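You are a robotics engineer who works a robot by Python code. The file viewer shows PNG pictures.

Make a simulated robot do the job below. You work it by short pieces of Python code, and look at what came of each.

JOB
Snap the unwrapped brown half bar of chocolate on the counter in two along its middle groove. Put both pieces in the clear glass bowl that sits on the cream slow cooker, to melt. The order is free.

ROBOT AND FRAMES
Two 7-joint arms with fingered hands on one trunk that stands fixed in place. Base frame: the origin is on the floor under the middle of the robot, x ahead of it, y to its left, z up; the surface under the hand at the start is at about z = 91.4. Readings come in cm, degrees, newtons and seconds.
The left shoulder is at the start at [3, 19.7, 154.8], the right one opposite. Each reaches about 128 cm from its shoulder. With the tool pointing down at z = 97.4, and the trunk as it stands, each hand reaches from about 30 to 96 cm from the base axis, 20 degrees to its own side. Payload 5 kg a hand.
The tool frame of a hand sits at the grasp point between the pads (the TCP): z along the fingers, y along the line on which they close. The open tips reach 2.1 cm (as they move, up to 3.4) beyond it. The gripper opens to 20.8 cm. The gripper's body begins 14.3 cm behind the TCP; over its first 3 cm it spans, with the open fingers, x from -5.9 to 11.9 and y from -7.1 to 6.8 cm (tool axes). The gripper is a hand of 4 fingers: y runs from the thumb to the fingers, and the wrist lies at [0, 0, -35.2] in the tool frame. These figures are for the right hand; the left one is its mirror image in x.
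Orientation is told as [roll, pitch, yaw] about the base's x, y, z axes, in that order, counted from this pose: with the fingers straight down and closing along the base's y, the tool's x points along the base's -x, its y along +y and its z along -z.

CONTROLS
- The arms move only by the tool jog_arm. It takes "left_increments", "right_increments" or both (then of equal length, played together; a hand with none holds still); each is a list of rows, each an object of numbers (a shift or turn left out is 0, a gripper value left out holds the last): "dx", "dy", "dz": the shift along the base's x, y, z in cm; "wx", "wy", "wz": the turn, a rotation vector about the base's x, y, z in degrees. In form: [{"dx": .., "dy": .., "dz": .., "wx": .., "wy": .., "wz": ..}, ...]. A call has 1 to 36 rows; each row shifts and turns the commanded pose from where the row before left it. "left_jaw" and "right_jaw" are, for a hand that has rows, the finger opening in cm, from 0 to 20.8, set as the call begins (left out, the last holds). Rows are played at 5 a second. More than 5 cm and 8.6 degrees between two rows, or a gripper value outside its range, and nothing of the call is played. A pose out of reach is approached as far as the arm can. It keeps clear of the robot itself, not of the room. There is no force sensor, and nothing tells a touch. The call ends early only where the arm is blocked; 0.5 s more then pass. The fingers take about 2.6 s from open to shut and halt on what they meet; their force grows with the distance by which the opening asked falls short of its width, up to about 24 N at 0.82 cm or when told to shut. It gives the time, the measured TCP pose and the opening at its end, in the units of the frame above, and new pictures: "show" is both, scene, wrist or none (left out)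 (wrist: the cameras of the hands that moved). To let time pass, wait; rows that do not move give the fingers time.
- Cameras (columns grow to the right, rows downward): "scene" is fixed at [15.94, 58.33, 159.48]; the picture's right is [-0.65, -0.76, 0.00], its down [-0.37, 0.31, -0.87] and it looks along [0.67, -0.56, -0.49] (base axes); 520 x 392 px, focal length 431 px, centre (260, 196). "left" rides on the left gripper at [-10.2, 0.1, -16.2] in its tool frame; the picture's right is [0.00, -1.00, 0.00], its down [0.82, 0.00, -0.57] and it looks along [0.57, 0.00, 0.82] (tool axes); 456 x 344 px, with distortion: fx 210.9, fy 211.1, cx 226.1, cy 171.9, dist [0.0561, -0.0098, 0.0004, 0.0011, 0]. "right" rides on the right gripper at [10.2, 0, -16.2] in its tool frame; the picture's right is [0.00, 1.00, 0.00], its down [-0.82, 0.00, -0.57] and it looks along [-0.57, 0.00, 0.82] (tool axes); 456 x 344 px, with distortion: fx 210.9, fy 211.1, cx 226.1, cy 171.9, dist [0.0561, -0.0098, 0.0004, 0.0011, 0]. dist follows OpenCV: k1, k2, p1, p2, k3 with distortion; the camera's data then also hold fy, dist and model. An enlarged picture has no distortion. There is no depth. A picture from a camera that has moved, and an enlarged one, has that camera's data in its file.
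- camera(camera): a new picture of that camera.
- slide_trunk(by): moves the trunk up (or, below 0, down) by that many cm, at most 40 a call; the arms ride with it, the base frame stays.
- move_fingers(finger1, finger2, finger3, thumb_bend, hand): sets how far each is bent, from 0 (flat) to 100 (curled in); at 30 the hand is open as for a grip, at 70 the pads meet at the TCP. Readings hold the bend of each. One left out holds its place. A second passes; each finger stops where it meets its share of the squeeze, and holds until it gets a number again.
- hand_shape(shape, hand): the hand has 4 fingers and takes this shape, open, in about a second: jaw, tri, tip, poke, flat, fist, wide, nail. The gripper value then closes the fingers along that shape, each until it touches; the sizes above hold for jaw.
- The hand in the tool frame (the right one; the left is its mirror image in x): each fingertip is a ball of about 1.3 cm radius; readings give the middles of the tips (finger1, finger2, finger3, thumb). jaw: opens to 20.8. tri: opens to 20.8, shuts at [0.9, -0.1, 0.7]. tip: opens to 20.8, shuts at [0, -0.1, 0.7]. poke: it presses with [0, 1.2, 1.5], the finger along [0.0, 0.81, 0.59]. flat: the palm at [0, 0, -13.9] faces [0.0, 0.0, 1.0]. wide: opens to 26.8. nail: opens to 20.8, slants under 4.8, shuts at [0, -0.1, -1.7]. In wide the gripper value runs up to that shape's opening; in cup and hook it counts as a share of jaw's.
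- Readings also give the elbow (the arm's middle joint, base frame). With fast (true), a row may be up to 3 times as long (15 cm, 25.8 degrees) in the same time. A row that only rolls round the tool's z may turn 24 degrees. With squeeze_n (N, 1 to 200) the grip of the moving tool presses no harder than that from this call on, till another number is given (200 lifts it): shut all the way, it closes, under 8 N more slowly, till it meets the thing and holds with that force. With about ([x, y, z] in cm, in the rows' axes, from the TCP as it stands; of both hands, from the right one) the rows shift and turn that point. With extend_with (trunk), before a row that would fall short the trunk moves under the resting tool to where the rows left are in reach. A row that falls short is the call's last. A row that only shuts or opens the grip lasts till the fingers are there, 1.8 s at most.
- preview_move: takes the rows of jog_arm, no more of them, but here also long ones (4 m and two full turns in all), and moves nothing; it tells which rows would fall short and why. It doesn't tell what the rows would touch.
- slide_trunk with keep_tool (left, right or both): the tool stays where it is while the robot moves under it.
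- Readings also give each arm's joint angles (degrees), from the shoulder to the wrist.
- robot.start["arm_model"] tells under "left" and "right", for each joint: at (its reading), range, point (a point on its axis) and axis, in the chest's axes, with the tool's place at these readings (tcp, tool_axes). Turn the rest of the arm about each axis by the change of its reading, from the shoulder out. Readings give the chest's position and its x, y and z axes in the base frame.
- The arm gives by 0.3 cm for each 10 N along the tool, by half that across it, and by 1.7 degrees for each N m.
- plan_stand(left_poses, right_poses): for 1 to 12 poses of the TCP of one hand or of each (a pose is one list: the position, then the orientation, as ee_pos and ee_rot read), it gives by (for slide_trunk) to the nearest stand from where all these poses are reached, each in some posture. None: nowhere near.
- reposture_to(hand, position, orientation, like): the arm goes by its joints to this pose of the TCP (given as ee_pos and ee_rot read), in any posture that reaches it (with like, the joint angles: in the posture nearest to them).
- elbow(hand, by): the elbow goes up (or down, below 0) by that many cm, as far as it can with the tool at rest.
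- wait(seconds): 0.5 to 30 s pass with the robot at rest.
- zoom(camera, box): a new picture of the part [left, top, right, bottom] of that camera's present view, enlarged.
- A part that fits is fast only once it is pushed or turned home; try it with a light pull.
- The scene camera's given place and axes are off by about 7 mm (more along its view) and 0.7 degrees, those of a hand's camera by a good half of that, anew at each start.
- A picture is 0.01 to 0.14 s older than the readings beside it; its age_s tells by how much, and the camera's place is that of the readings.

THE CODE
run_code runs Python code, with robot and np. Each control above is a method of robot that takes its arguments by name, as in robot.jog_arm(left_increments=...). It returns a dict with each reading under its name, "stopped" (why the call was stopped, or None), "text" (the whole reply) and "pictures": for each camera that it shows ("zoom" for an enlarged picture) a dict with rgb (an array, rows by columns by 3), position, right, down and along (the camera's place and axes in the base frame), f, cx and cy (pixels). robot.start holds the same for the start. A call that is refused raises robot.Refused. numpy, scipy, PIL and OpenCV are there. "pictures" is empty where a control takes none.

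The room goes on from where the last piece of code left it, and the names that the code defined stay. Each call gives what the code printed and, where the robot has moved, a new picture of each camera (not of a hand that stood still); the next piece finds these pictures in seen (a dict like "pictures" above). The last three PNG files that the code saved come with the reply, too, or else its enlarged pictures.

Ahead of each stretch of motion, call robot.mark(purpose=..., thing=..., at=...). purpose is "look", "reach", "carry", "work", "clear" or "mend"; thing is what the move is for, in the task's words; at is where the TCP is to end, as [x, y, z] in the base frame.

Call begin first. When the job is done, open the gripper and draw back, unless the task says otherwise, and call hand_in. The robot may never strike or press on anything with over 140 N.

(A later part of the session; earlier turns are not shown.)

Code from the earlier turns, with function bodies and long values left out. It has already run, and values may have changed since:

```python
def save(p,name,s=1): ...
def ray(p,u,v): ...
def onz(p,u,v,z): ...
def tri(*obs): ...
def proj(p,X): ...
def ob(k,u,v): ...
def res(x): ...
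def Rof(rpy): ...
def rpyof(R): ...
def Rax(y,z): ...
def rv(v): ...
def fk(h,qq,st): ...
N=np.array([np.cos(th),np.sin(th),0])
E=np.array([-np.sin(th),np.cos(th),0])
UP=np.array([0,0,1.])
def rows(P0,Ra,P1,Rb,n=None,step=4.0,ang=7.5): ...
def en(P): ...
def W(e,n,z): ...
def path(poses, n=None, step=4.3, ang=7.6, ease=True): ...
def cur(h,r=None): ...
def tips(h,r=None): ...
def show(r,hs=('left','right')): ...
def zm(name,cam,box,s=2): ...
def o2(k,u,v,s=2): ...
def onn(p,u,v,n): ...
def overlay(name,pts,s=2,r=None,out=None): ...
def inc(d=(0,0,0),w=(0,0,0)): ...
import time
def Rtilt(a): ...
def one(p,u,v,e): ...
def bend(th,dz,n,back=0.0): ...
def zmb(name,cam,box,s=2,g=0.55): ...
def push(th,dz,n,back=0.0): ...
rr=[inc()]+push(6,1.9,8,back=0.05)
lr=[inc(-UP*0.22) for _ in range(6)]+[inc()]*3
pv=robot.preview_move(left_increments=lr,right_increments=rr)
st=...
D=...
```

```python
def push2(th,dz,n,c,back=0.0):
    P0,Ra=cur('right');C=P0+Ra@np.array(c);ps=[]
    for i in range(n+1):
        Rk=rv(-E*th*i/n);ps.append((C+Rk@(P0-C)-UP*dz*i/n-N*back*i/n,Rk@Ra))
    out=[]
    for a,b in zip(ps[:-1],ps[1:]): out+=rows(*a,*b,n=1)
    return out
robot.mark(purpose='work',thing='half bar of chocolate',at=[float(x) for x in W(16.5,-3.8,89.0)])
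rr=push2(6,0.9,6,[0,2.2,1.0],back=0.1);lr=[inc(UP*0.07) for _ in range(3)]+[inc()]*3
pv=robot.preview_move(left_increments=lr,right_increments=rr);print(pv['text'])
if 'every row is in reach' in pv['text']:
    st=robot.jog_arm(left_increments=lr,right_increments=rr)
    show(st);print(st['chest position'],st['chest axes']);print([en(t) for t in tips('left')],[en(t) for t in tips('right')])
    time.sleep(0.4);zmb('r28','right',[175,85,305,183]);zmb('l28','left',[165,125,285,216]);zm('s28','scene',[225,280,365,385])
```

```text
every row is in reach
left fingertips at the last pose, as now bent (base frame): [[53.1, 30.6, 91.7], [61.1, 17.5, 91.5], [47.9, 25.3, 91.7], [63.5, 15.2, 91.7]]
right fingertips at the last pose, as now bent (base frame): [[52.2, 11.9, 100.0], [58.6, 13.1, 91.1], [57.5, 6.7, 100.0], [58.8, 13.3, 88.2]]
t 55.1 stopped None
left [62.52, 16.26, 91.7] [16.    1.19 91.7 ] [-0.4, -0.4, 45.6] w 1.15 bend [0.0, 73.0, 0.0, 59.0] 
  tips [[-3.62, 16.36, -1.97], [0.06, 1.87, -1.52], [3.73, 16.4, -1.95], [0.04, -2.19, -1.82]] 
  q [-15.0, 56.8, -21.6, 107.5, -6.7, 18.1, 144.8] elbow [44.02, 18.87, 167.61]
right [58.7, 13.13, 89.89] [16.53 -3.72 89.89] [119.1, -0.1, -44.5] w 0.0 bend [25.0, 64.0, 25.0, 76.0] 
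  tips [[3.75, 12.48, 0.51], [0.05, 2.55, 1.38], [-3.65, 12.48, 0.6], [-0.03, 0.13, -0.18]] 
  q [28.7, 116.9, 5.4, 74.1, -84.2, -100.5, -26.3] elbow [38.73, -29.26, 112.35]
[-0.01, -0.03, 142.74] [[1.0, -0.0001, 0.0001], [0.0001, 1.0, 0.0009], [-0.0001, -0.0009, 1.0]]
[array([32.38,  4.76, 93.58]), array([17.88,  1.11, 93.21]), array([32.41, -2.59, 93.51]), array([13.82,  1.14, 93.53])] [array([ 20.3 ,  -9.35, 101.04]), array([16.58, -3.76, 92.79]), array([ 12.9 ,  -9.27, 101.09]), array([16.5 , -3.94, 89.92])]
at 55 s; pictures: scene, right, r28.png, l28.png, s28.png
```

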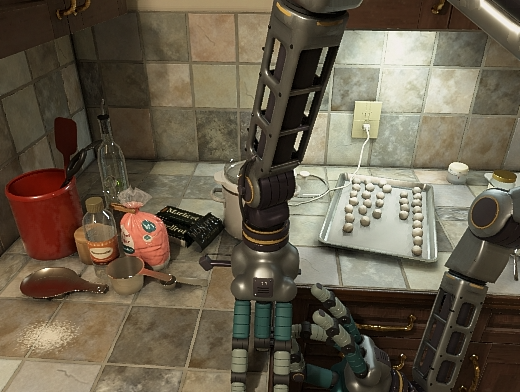

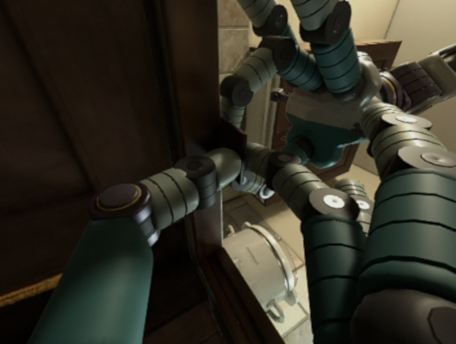

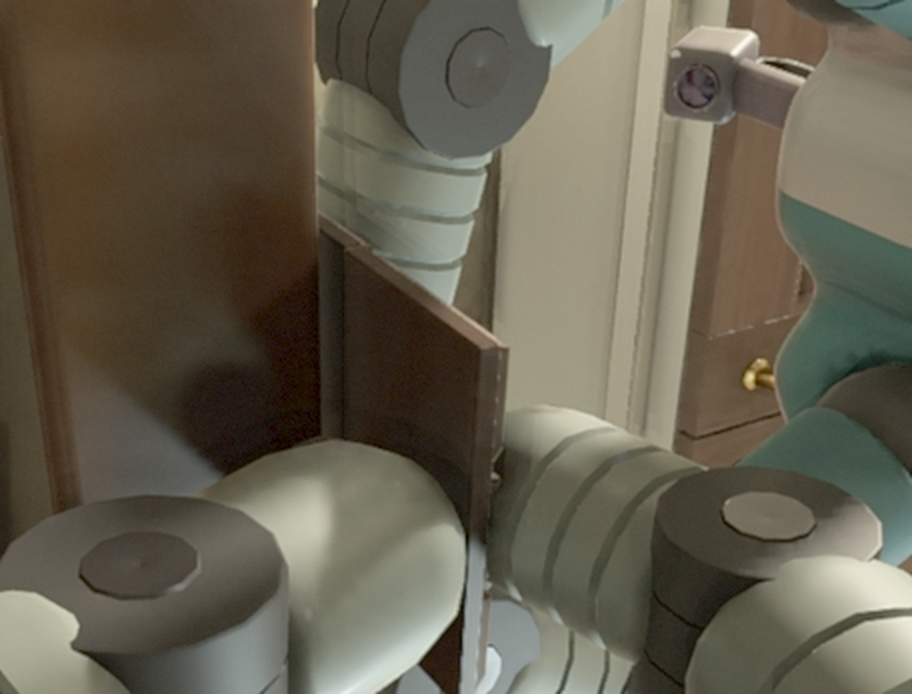

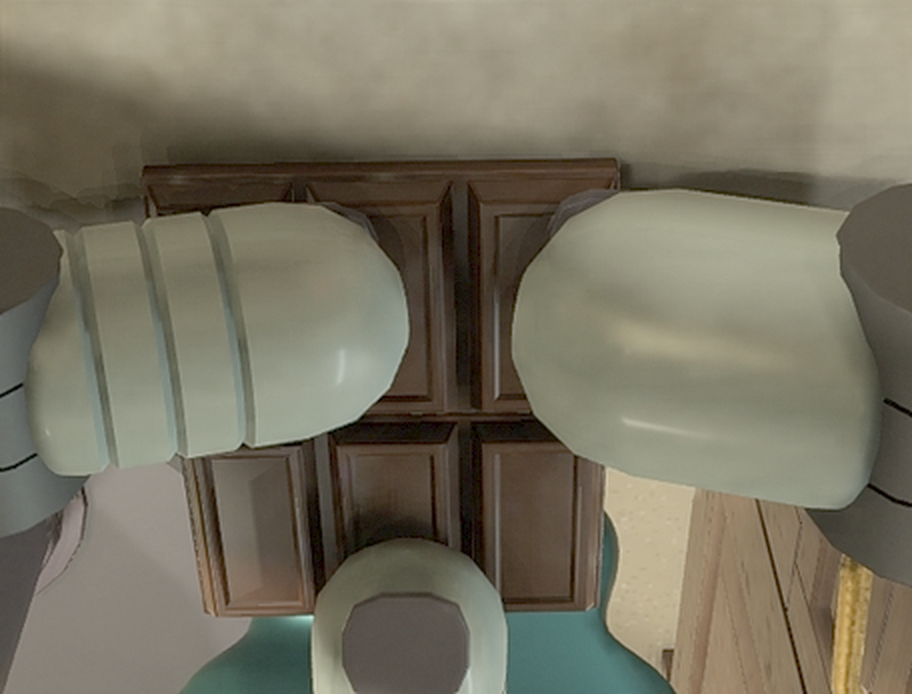

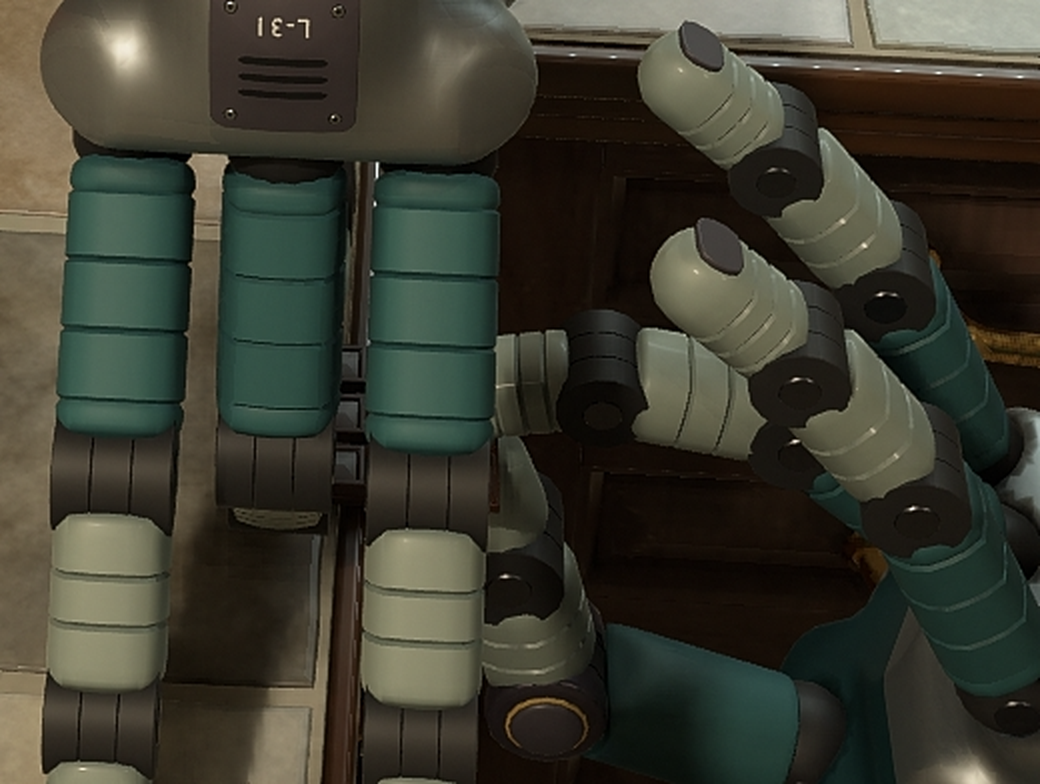

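```python
robot.mark(purpose='mend',thing='half bar of chocolate',at=[float(x) for x in W(16.5,-4.7,91.4)])
rr=[inc(UP*2.7/6-N*0.13/6,E*2.2) for _ in range(6)]+[inc(-N*0.2),inc(-N*0.3),inc(-N*0.2)]+[inc()]*3
lr=[inc(),inc(UP*0.3),inc(UP*0.5),inc(UP*0.5),inc(UP*0.5),inc(UP*0.5)]+[inc(-N*0.1)]*3+[inc(-UP*0.4),inc(-UP*0.5),inc(-UP*0.4)]
pv=robot.preview_move(left_increments=lr,right_increments=rr);print(pv['text'])
if 'every row is in reach' in pv['text']:
    st=robot.jog_arm(left_increments=lr,right_increments=rr)
    show(st);print(st['chest position'],st['chest axes']);print([en(t) for t in tips('left')],[en(t) for t in tips('right')])
    time.sleep(0.4);zmb('r29','right',[175,85,305,183]);zmb('l29','left',[165,125,285,216]);zm('s29','scene',[225,280,365,385])
```

```text
every row is in reach
left fingertips at the last pose, as now bent (base frame): [[52.9, 30.4, 92.7], [60.7, 17.5, 92.2], [47.7, 25.1, 92.7], [63.5, 14.7, 92.5]]
right fingertips at the last pose, as now bent (base frame): [[53.5, 13.2, 103.6], [58.5, 12.9, 94.2], [58.8, 8.0, 103.6], [57.9, 12.3, 91.4]]
t 58.0 stopped None
left [62.0, 16.3, 91.59] [16.4   0.85 91.59] [0.0, 0.1, 45.7] w 1.27 bend [0.0, 73.0, 0.0, 59.0] 
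  tips [[-3.62, 16.36, -1.97], [-0.02, 1.66, -1.65], [3.73, 16.4, -1.95], [-0.04, -2.02, -1.94]] 
  q [-15.5, 56.5, -22.0, 108.7, -6.0, 17.7, 144.2] elbow [43.92, 18.73, 168.09]
right [58.13, 12.47, 91.21] [16.47 -4.59 91.21] [105.0, -0.1, -44.7] w 0.15 bend [25.0, 67.0, 25.0, 72.0] 
  tips [[3.75, 12.48, 0.51], [0.0, 1.9, 1.05], [-3.65, 12.48, 0.6], [-0.03, -0.64, -0.01]] 
  q [28.7, 105.2, 3.8, 95.4, -76.7, -91.7, -35.1] elbow [42.65, -34.19, 119.53]
[0.47, -0.06, 142.68] [[1.0, 0.0, -0.003], [0.0, 1.0, 0.0002], [0.003, -0.0002, 1.0]]
[array([32.77,  4.42, 93.55]), array([18.06,  0.87, 93.24]), array([32.78, -2.93, 93.55]), array([14.38,  0.9 , 93.53])] [array([ 20.25,  -7.32, 103.39]), array([16.48, -4.07, 93.32]), array([ 12.85,  -7.26, 103.43]), array([16.44, -4.44, 90.59])]
at 58 s; pictures: scene, right, left, r29.png, l29.png, s29.png
```

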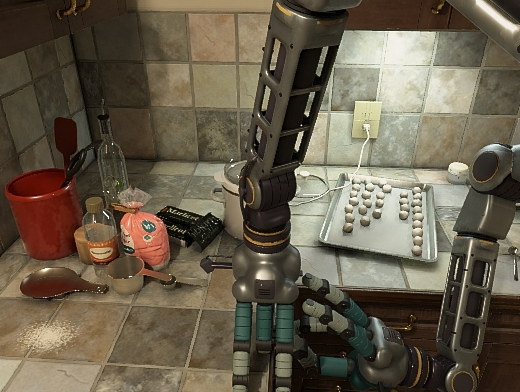

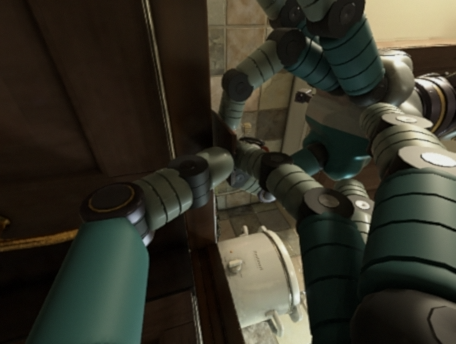

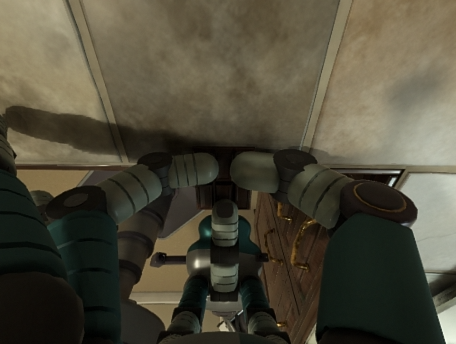

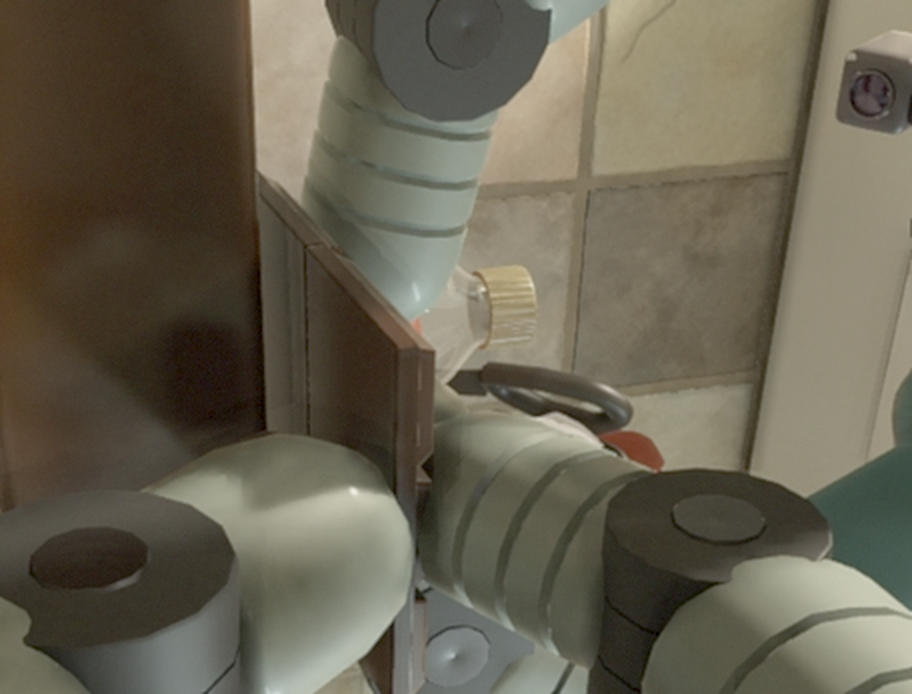

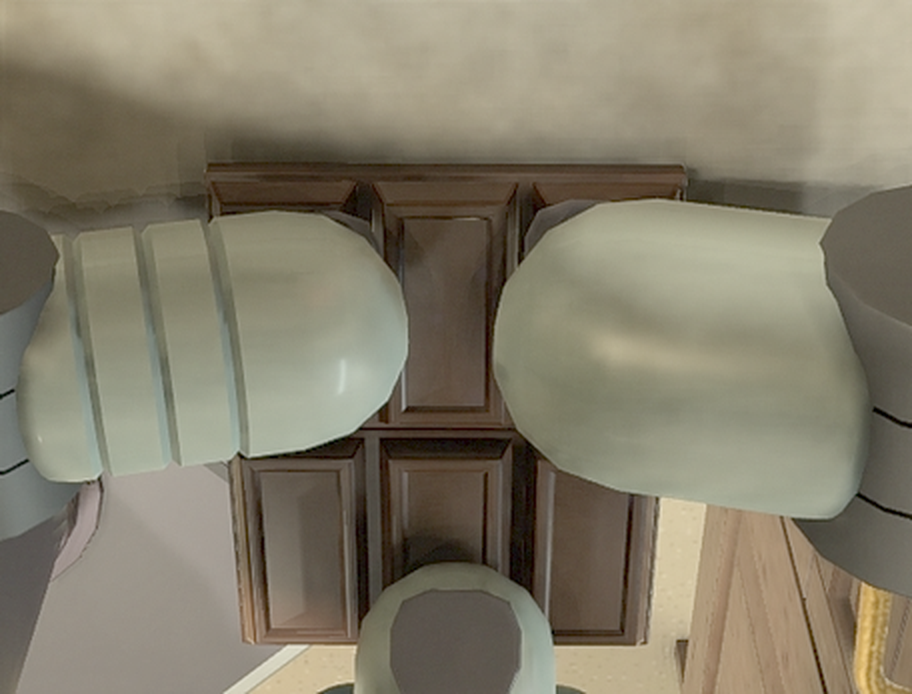

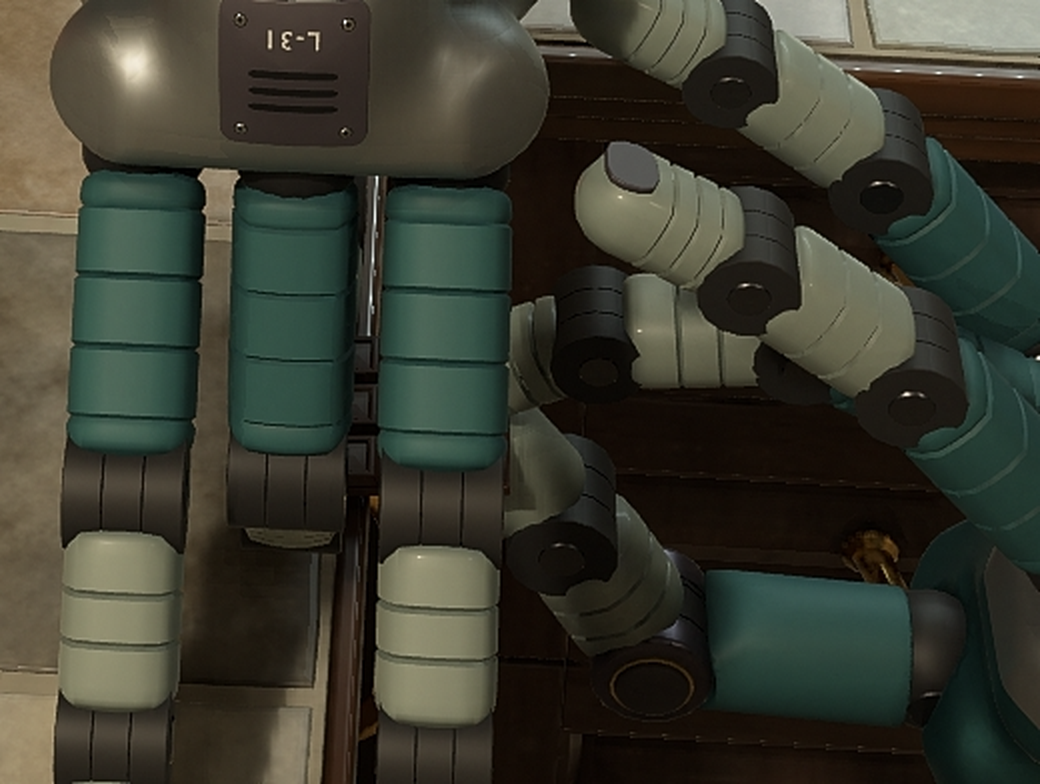

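```python
robot.mark(purpose='reach',thing='half bar of chocolate',at=[float(x) for x in st['right_ee_pos']])
st=robot.move_fingers(finger1=66,finger2=66,finger3=66,thumb_bend=66,hand='right');print(st['time_s'],st['right_bend'])
for i in range(3):
    if min(st['right_bend'][0],st['right_bend'][2])>=61: break
    st=robot.move_fingers(finger1=66,finger3=66,hand='right');print(st['time_s'],st['right_bend'])
show(st);print(st['chest position'],st['chest axes']);print([en(t) for t in tips('left')],[en(t) for t in tips('right')])
time.sleep(0.4);zmb('r30','right',[165,85,305,190]);zmb('l30','left',[155,125,295,230]);zm('s30','scene',[225,280,365,385])
```

```text
59.3 [42.0, 66.0, 42.0, 66.0]
60.6 [59.0, 66.0, 59.0, 66.0]
62.0 [66.0, 66.0, 66.0, 66.0]
t 62.0 stopped None
left [61.98, 16.27, 91.51] [16.39  0.81 91.51] [-0.1, -0.1, 45.7] w 1.14 bend [0.0, 72.0, 0.0, 59.0] 
  tips [[-3.62, 16.36, -1.97], [-0.02, 1.87, -1.47], [3.73, 16.4, -1.95], [0.01, -2.22, -1.73]] 
  q [-15.7, 56.6, -22.1, 108.7, -6.0, 17.5, 144.4] elbow [43.68, 18.38, 167.87]
right [58.12, 12.44, 91.4] [16.46 -4.62 91.4 ] [105.0, -0.1, -44.6] w 4.67 bend [66.0, 66.0, 66.0, 66.0] 
  tips [[3.75, 2.35, 0.9], [0.02, 2.21, 0.83], [-3.68, 2.26, 0.9], [-0.04, -2.56, 0.61]] 
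  q [28.6, 105.1, 3.8, 95.5, -76.7, -91.6, -35.1] elbow [42.91, -33.98, 119.9]
[0.44, -0.08, 142.67] [[1.0, 0.0, -0.0028], [0.0, 1.0, 0.0004], [0.0028, -0.0004, 1.0]]
[array([32.77,  4.37, 93.46]), array([18.26,  0.83, 92.98]), array([32.78, -2.98, 93.42]), array([14.17,  0.81, 93.24])] [array([20.21, -4.35, 93.9 ]), array([16.48, -4.39, 93.75]), array([12.78, -4.34, 93.82]), array([16.41, -3.37, 89.09])]
at 63 s; pictures: scene, right, r30.png, l30.png, s30.png
```

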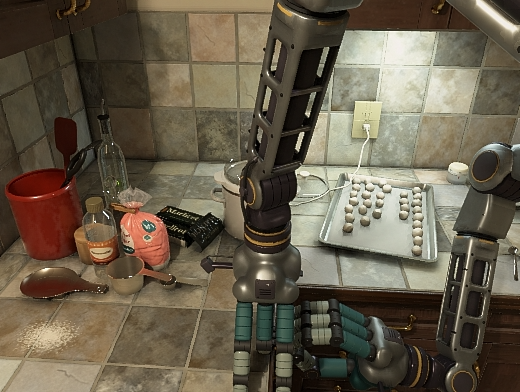

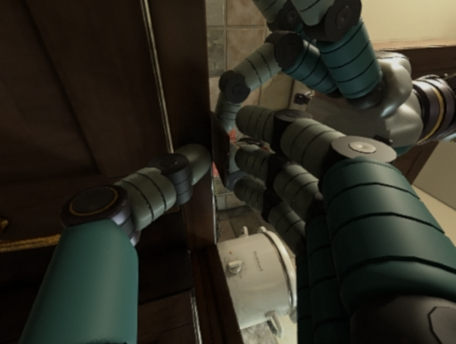

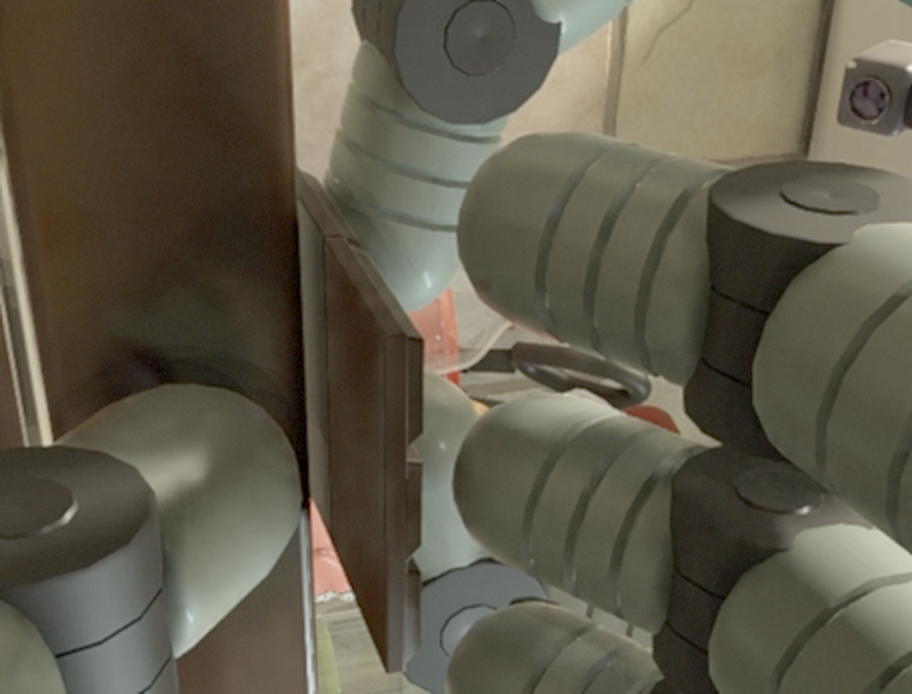

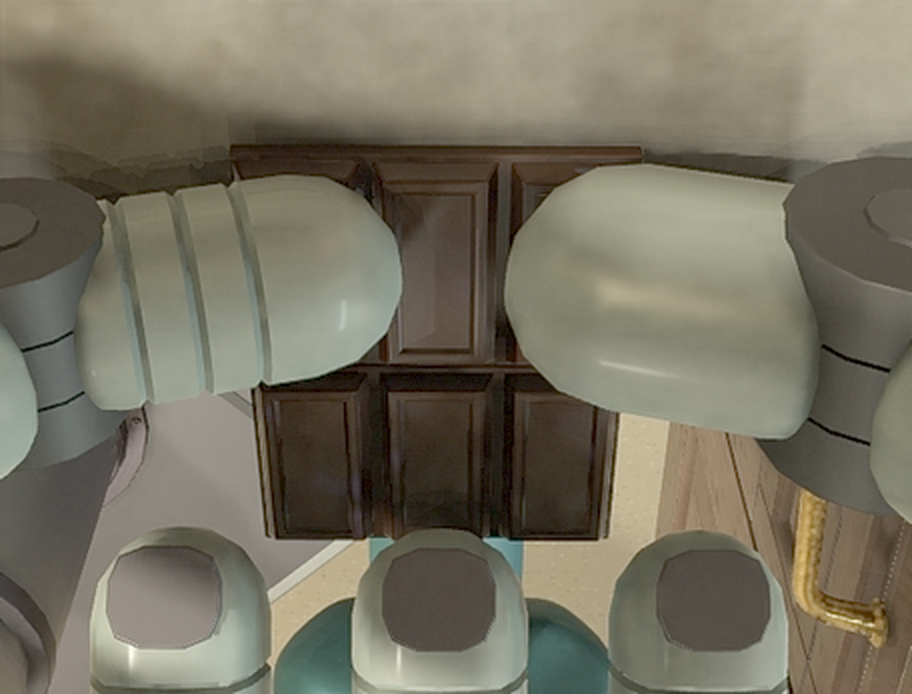

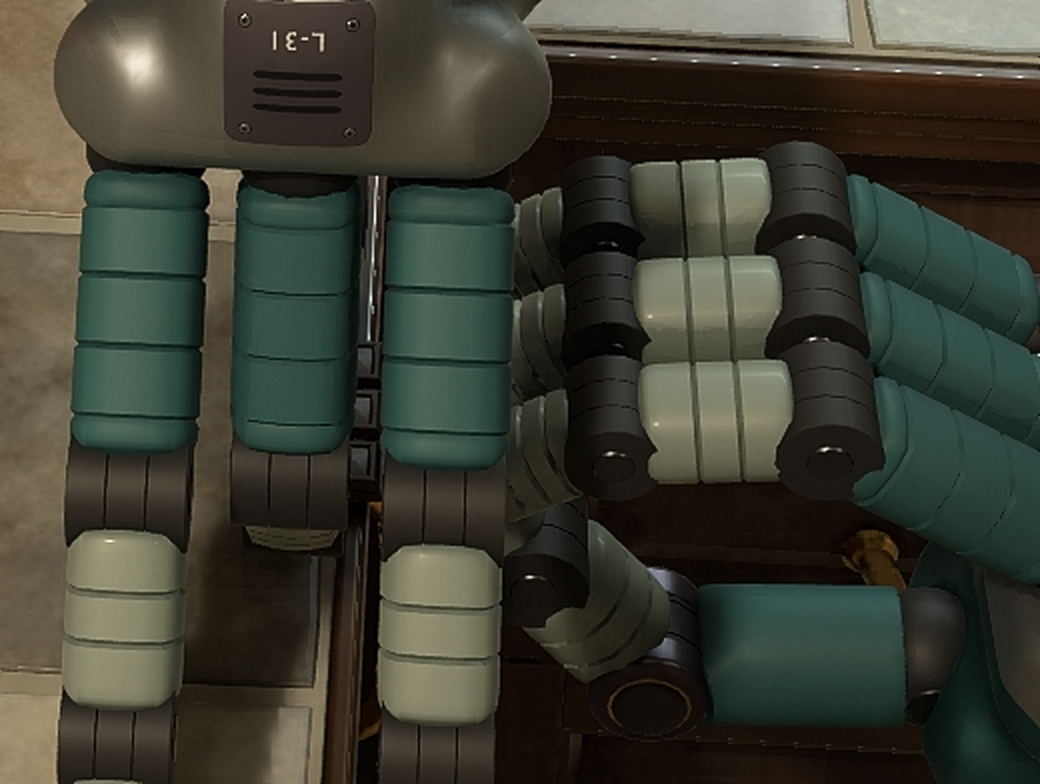

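```python
st=robot.move_fingers(finger1=77,finger2=76,finger3=77,thumb_bend=72,hand='right')
show(st);print(st['chest position'],st['chest axes']);print([en(t) for t in tips('left')],[en(t) for t in tips('right')])
time.sleep(0.4);zmb('r31','right',[165,85,305,190]);zmb('l31','left',[155,125,295,230])
```

```text
t 64.0 stopped None
left [62.04, 16.19, 91.48] [16.29  0.8  91.48] [0.0, -0.1, 45.7] w 1.17 bend [0.0, 72.0, 0.0, 59.0] 
  tips [[-3.62, 16.36, -1.97], [-0.02, 1.87, -1.47], [3.73, 16.4, -1.95], [-0.02, -2.17, -1.83]] 
  q [-15.8, 56.8, -22.1, 108.6, -6.0, 17.6, 144.5] elbow [43.98, 18.13, 167.72]
right [58.22, 12.57, 91.33] [16.48 -4.46 91.33] [104.7, 0.1, -44.5] w 2.91 bend [71.0, 69.0, 76.0, 71.0] 
  tips [[3.65, 1.07, 0.45], [0.02, 1.62, 0.61], [-3.68, -0.61, -0.41], [-0.01, -1.31, 0.57]] 
  q [28.6, 105.0, 3.9, 95.7, -76.6, -91.4, -35.0] elbow [42.85, -33.81, 119.98]
[0.49, -0.06, 142.67] [[1.0, 0.0, -0.0032], [0.0, 1.0, 0.0002], [0.0032, -0.0002, 1.0]]
[array([32.66,  4.36, 93.46]), array([18.16,  0.81, 92.95]), array([32.68, -2.99, 93.42]), array([14.12,  0.82, 93.31])] [array([20.13, -4.3 , 92.49]), array([16.5 , -4.28, 93.05]), array([12.8 , -4.7 , 90.63]), array([16.47, -3.58, 90.21])]
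at 64 s; pictures: scene, right, r31.png, l31.png
```

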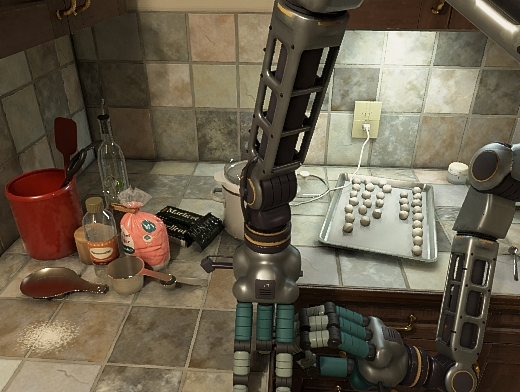

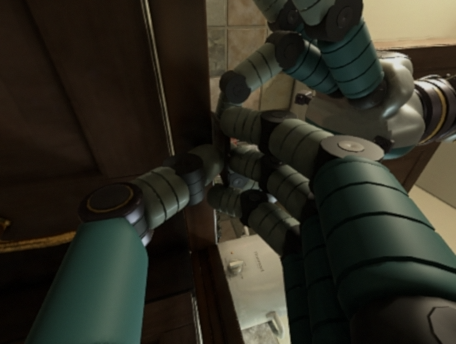

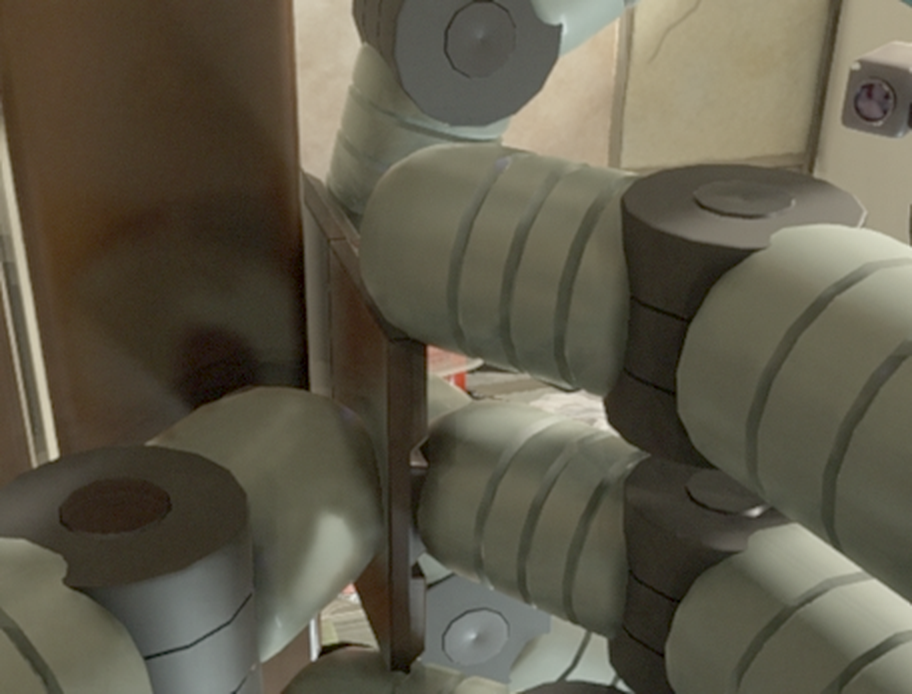

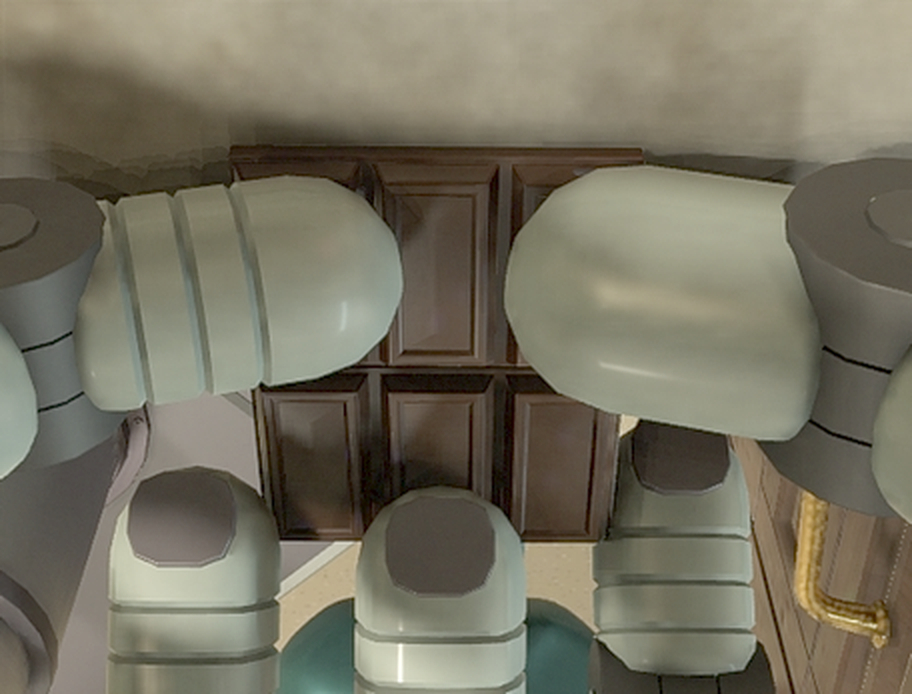

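```python
robot.mark(purpose='work',thing='half bar of chocolate',at=[float(x) for x in W(16.5,-4.3,89.5)])
st=robot.move_fingers(finger1=72.5,thumb_bend=74,hand='right');print(st['right_bend'],st['right_fingertips'],st['chest axes'][2])
rr=push2(5,2.0,8,[0,1.7,0.65]);lr=[inc(-UP*0.16) for _ in range(6)]+[inc()]*2
pv=robot.preview_move(left_increments=lr,right_increments=rr);print(pv['text'])
if 'every row is in reach' in pv['text']:
    st=robot.jog_arm(left_increments=lr,right_increments=rr)
    show(st);print(st['chest position'],st['chest axes']);print([en(t) for t in tips('left')],[en(t) for t in tips('right')])
    time.sleep(0.4);zmb('r32','right',[165,85,305,190]);zmb('l32','left',[155,125,295,230]);zm('s32','scene',[225,280,365,385])
```

```text
[71.0, 69.0, 77.0, 70.0] [[3.76, 0.88, 0.56], [0.03, 1.59, 0.62], [-3.65, -0.73, -0.48], [0.06, -1.19, 0.35]] [0.0033, -0.0001, 1.0]
every row is in reach
left fingertips at the last pose, as now bent (base frame): [[52.9, 30.4, 91.8], [60.7, 17.5, 91.4], [47.7, 25.1, 91.7], [63.4, 14.8, 91.7]]
right fingertips at the last pose, as now bent (base frame): [[55.7, 15.4, 90.4], [58.2, 12.7, 91.1], [60.6, 9.8, 88.5], [58.6, 13.1, 88.3]]
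t 67.0 stopped None
left [61.93, 16.3, 91.23] [16.45  0.8  91.23] [0.2, -0.3, 45.7] w 1.18 bend [0.0, 73.0, 0.0, 59.0] 
  tips [[-3.62, 16.36, -1.97], [-0.03, 1.77, -1.62], [3.73, 16.4, -1.95], [0.06, -2.02, -1.99]] 
  q [-15.7, 57.3, -22.3, 108.0, -5.8, 17.9, 144.4] elbow [43.75, 17.92, 167.42]
right [58.06, 12.69, 90.14] [16.68 -4.49 90.14] [110.4, -0.2, -44.5] w 2.53 bend [71.0, 64.0, 77.0, 72.0] 
  tips [[3.67, 0.96, 0.48], [0.02, 2.73, 1.05], [-3.69, -0.62, -0.72], [0.12, -0.67, -0.07]] 
  q [29.1, 110.2, 3.9, 86.7, -80.3, -95.0, -31.5] elbow [40.97, -32.22, 116.78]
[0.07, -0.05, 142.56] [[1.0, 0.0, -0.0006], [0.0, 1.0, 0.0006], [0.0006, -0.0006, 1.0]]
[array([32.81,  4.35, 93.28]), array([18.21,  0.82, 92.86]), array([32.83, -3.  , 93.22]), array([14.42,  0.74, 93.21])] [array([20.35, -4.37, 91.19]), array([16.71, -4.45, 93.06]), array([12.99, -4.94, 89.32]), array([16.8 , -4.32, 89.49])]
at 67 s; pictures: scene, right, r32.png, l32.png, s32.png
```

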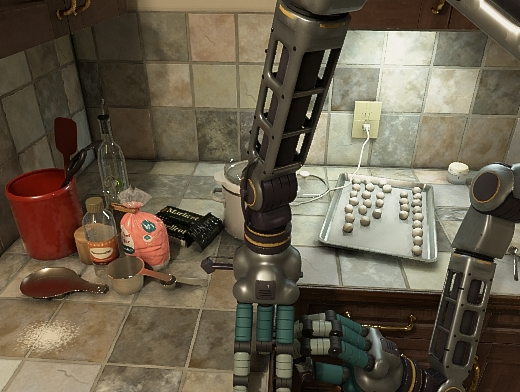

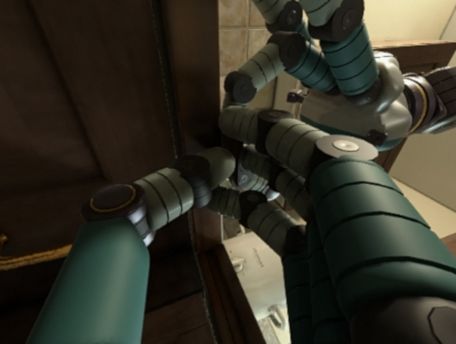

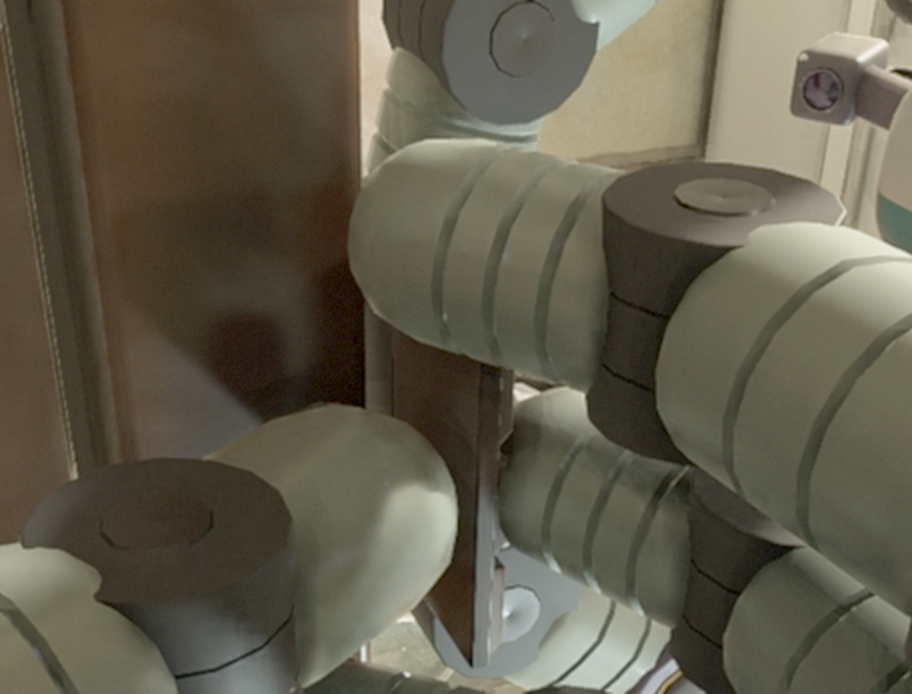

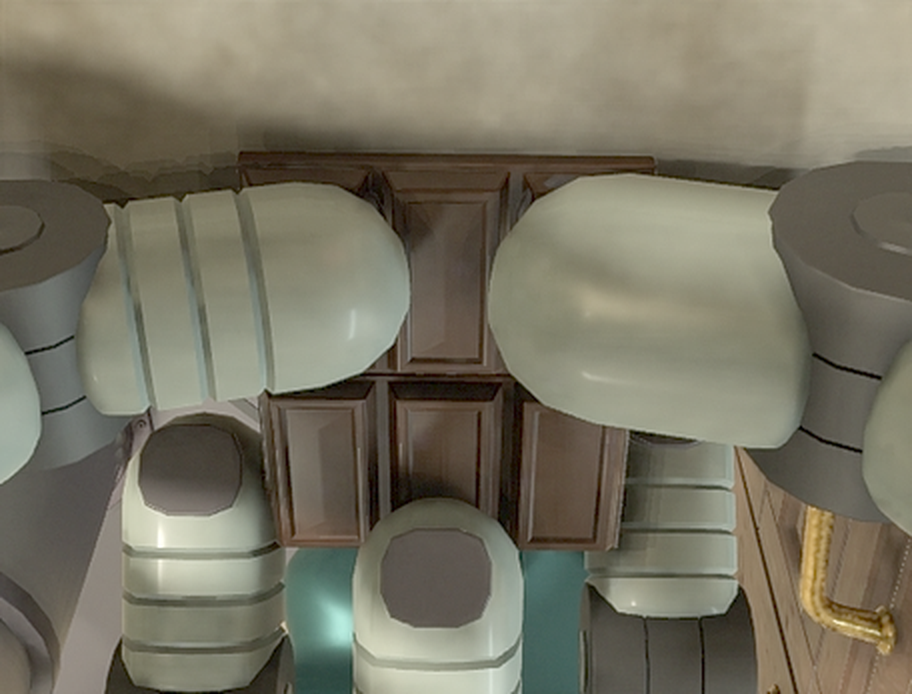

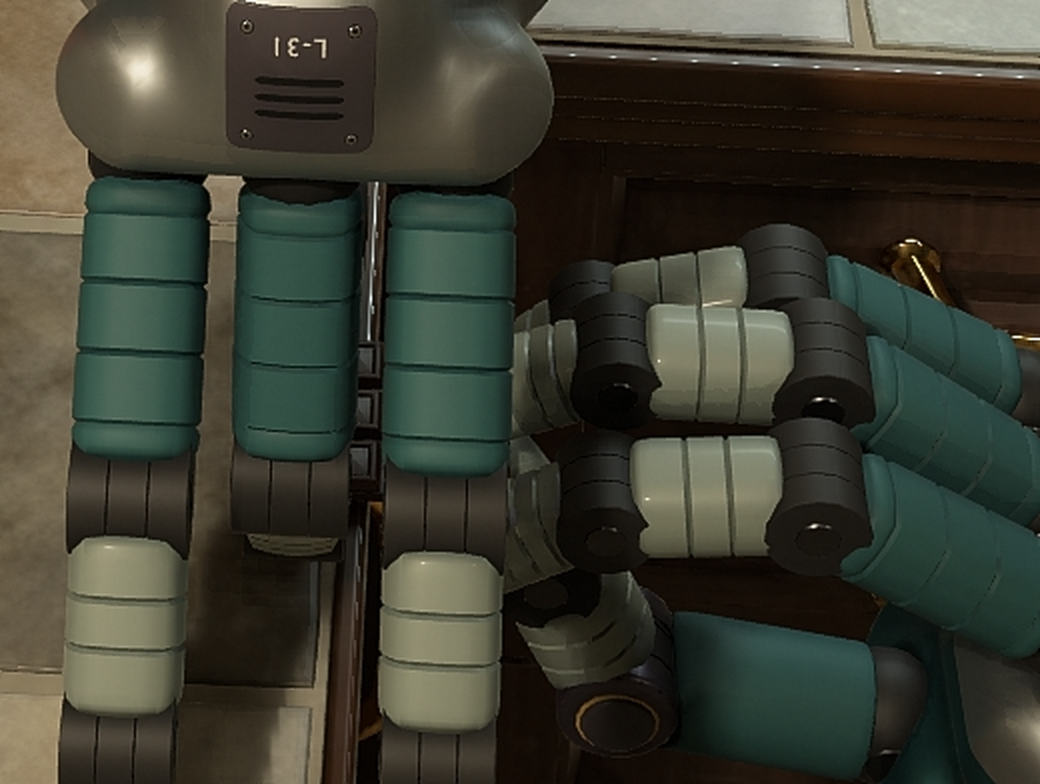

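```python
robot.mark(purpose='mend',thing='half bar of chocolate',at=[float(x) for x in W(18.2,-4.55,91.9)])
st=robot.move_fingers(finger1=58,finger2=59,finger3=58,thumb_bend=66,hand='right');print(st['right_bend'],st['right_fingertips'],st['right_ee_pos'],en(np.array(st['right_ee_pos'])),st['right_ee_rot'],st['chest axes'][2])
P0,Ra=cur('right')
tgt=W(18.2,-4.55,91.9);mid=P0+UP*1.3+E*0.15
rr=path([(P0,Ra),(mid,Rtilt(18)),(tgt,Rtilt(15))],n=6)
st=robot.jog_arm(right_increments=rr)
show(st);print(st['chest position'],st['chest axes']);print([en(t) for t in tips('left')],[en(t) for t in tips('right')])
time.sleep(0.4);zmb('r33','right',[165,85,305,190]);zmb('l33','left',[155,125,295,230])
```

```text
[57.0, 59.0, 57.0, 66.0] [[3.76, 4.61, 0.81], [-0.03, 4.1, 0.82], [-3.63, 4.59, 0.81], [-0.06, -2.49, 0.64]] [58.0, 12.72, 89.43] [16.74 -4.51 89.43] [110.0, -0.2, -44.6] [0.0014, -0.0004, 1.0]
t 70.7 stopped None
left [61.9, 16.33, 91.28] [16.49  0.8  91.28] [0.2, -0.2, 45.7] w 1.08 bend [0.0, 73.0, 0.0, 59.0] 
  tips [[-3.62, 16.36, -1.97], [-0.05, 1.71, -1.58], [3.73, 16.4, -1.95], [-0.06, -2.07, -1.9]] 
  q [-15.7, 57.2, -22.3, 108.2, -5.8, 17.9, 144.4] elbow [44.4, 17.91, 167.61]
right [57.05, 13.68, 91.89] [18.09 -4.49 91.89] [105.1, 0.2, -44.6] w 6.54 bend [57.0, 59.0, 57.0, 66.0] 
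  tips [[3.76, 4.61, 0.81], [-0.03, 4.1, 0.82], [-3.63, 4.59, 0.81], [0.06, -2.57, 0.68]] 
  q [28.4, 105.8, 4.3, 96.7, -76.5, -91.7, -36.6] elbow [42.48, -33.58, 119.45]
[0.22, 0.05, 142.78] [[1.0, 0.0, -0.0013], [0.0, 1.0, 0.0004], [0.0013, -0.0004, 1.0]]
[array([32.86,  4.36, 93.32]), array([18.2 ,  0.84, 92.87]), array([32.87, -2.99, 93.27]), array([14.41,  0.86, 93.17])] [array([21.84, -4.9 , 96.56]), array([18.05, -4.76, 96.06]), array([14.45, -4.91, 96.52]), array([18.16, -3.16, 89.59])]
at 71 s; pictures: scene, right, r33.png, l33.png
```

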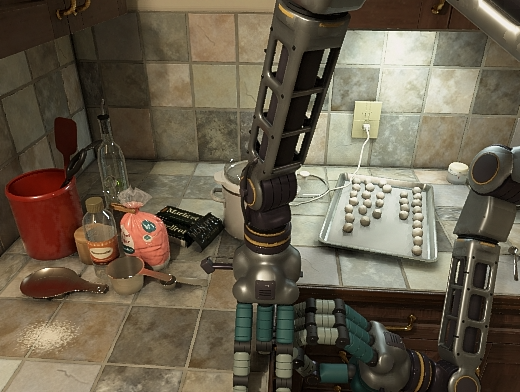

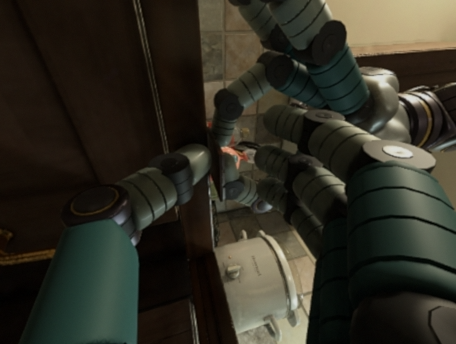

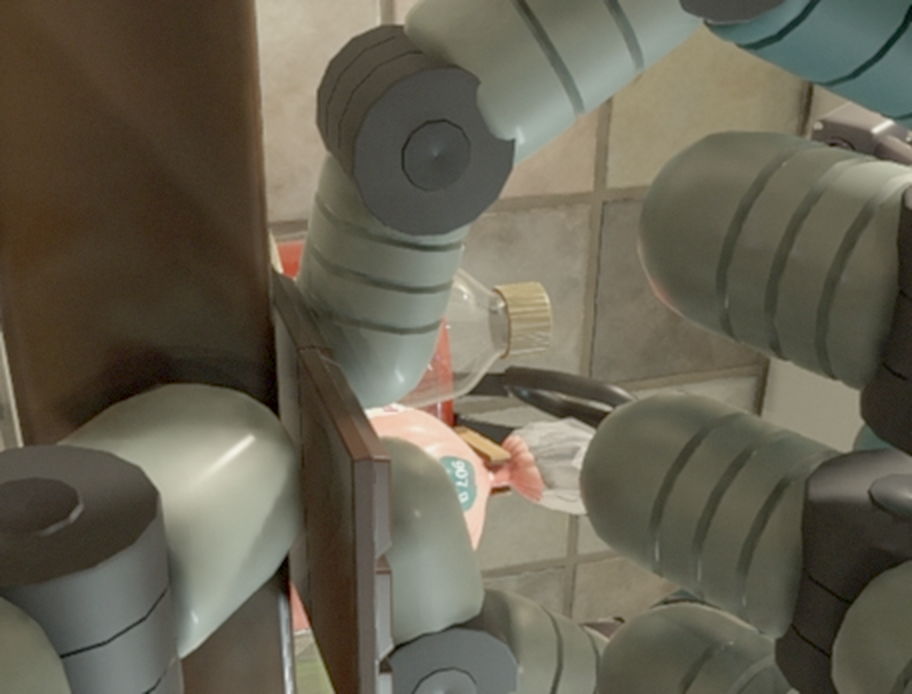

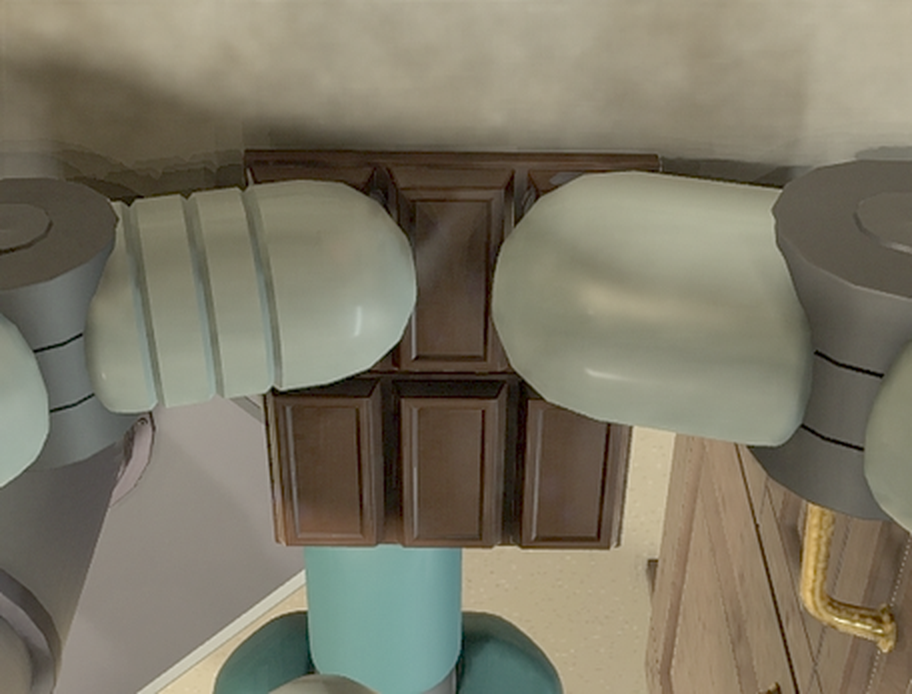

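```python
robot.mark(purpose='reach',thing='half bar of chocolate',at=[float(x) for x in st['right_ee_pos']])
st=robot.move_fingers(finger2=76,finger3=72,thumb_bend=71.5,hand='right')
show(st);print(st['chest position'],st['chest axes']);print([en(t) for t in tips('left')],[en(t) for t in tips('right')])
time.sleep(0.4);zmb('r34','right',[165,95,305,200]);zmb('l34','left',[155,125,295,230])
```

```text
t 72.0 stopped None
left [61.94, 16.24, 91.25] [16.4   0.77 91.25] [0.3, 0.0, 45.9] w 1.06 bend [0.0, 73.0, 0.0, 59.0] 
  tips [[-3.62, 16.36, -1.97], [-0.01, 1.87, -1.64], [3.73, 16.4, -1.95], [-0.06, -2.07, -1.9]] 
  q [-15.6, 57.0, -22.1, 108.2, -5.7, 18.1, 144.3] elbow [44.07, 18.07, 167.37]
right [57.05, 13.78, 91.39] [18.16 -4.42 91.39] [104.3, 0.2, -44.5] w 5.47 bend [57.0, 70.0, 66.0, 71.0] 
  tips [[3.76, 4.61, 0.81], [-0.06, 1.77, 0.29], [-3.7, 2.13, 0.75], [-0.04, -1.28, 0.53]] 
  q [28.3, 105.7, 4.3, 96.6, -76.2, -91.2, -36.5] elbow [42.69, -33.6, 119.86]
[0.35, -0.1, 142.63] [[1.0, 0.0001, -0.0022], [-0.0001, 1.0, 0.0], [0.0022, 0.0, 1.0]]
[array([32.77,  4.27, 93.31]), array([18.26,  0.76, 92.9 ]), array([32.76, -3.08, 93.29]), array([14.32,  0.84, 93.14])] [array([21.91, -4.77, 96.07]), array([18.1 , -4.57, 93.18]), array([14.45, -4.22, 93.63]), array([18.13, -3.59, 90.28])]
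at 72 s; pictures: scene, right, r34.png, l34.png
```

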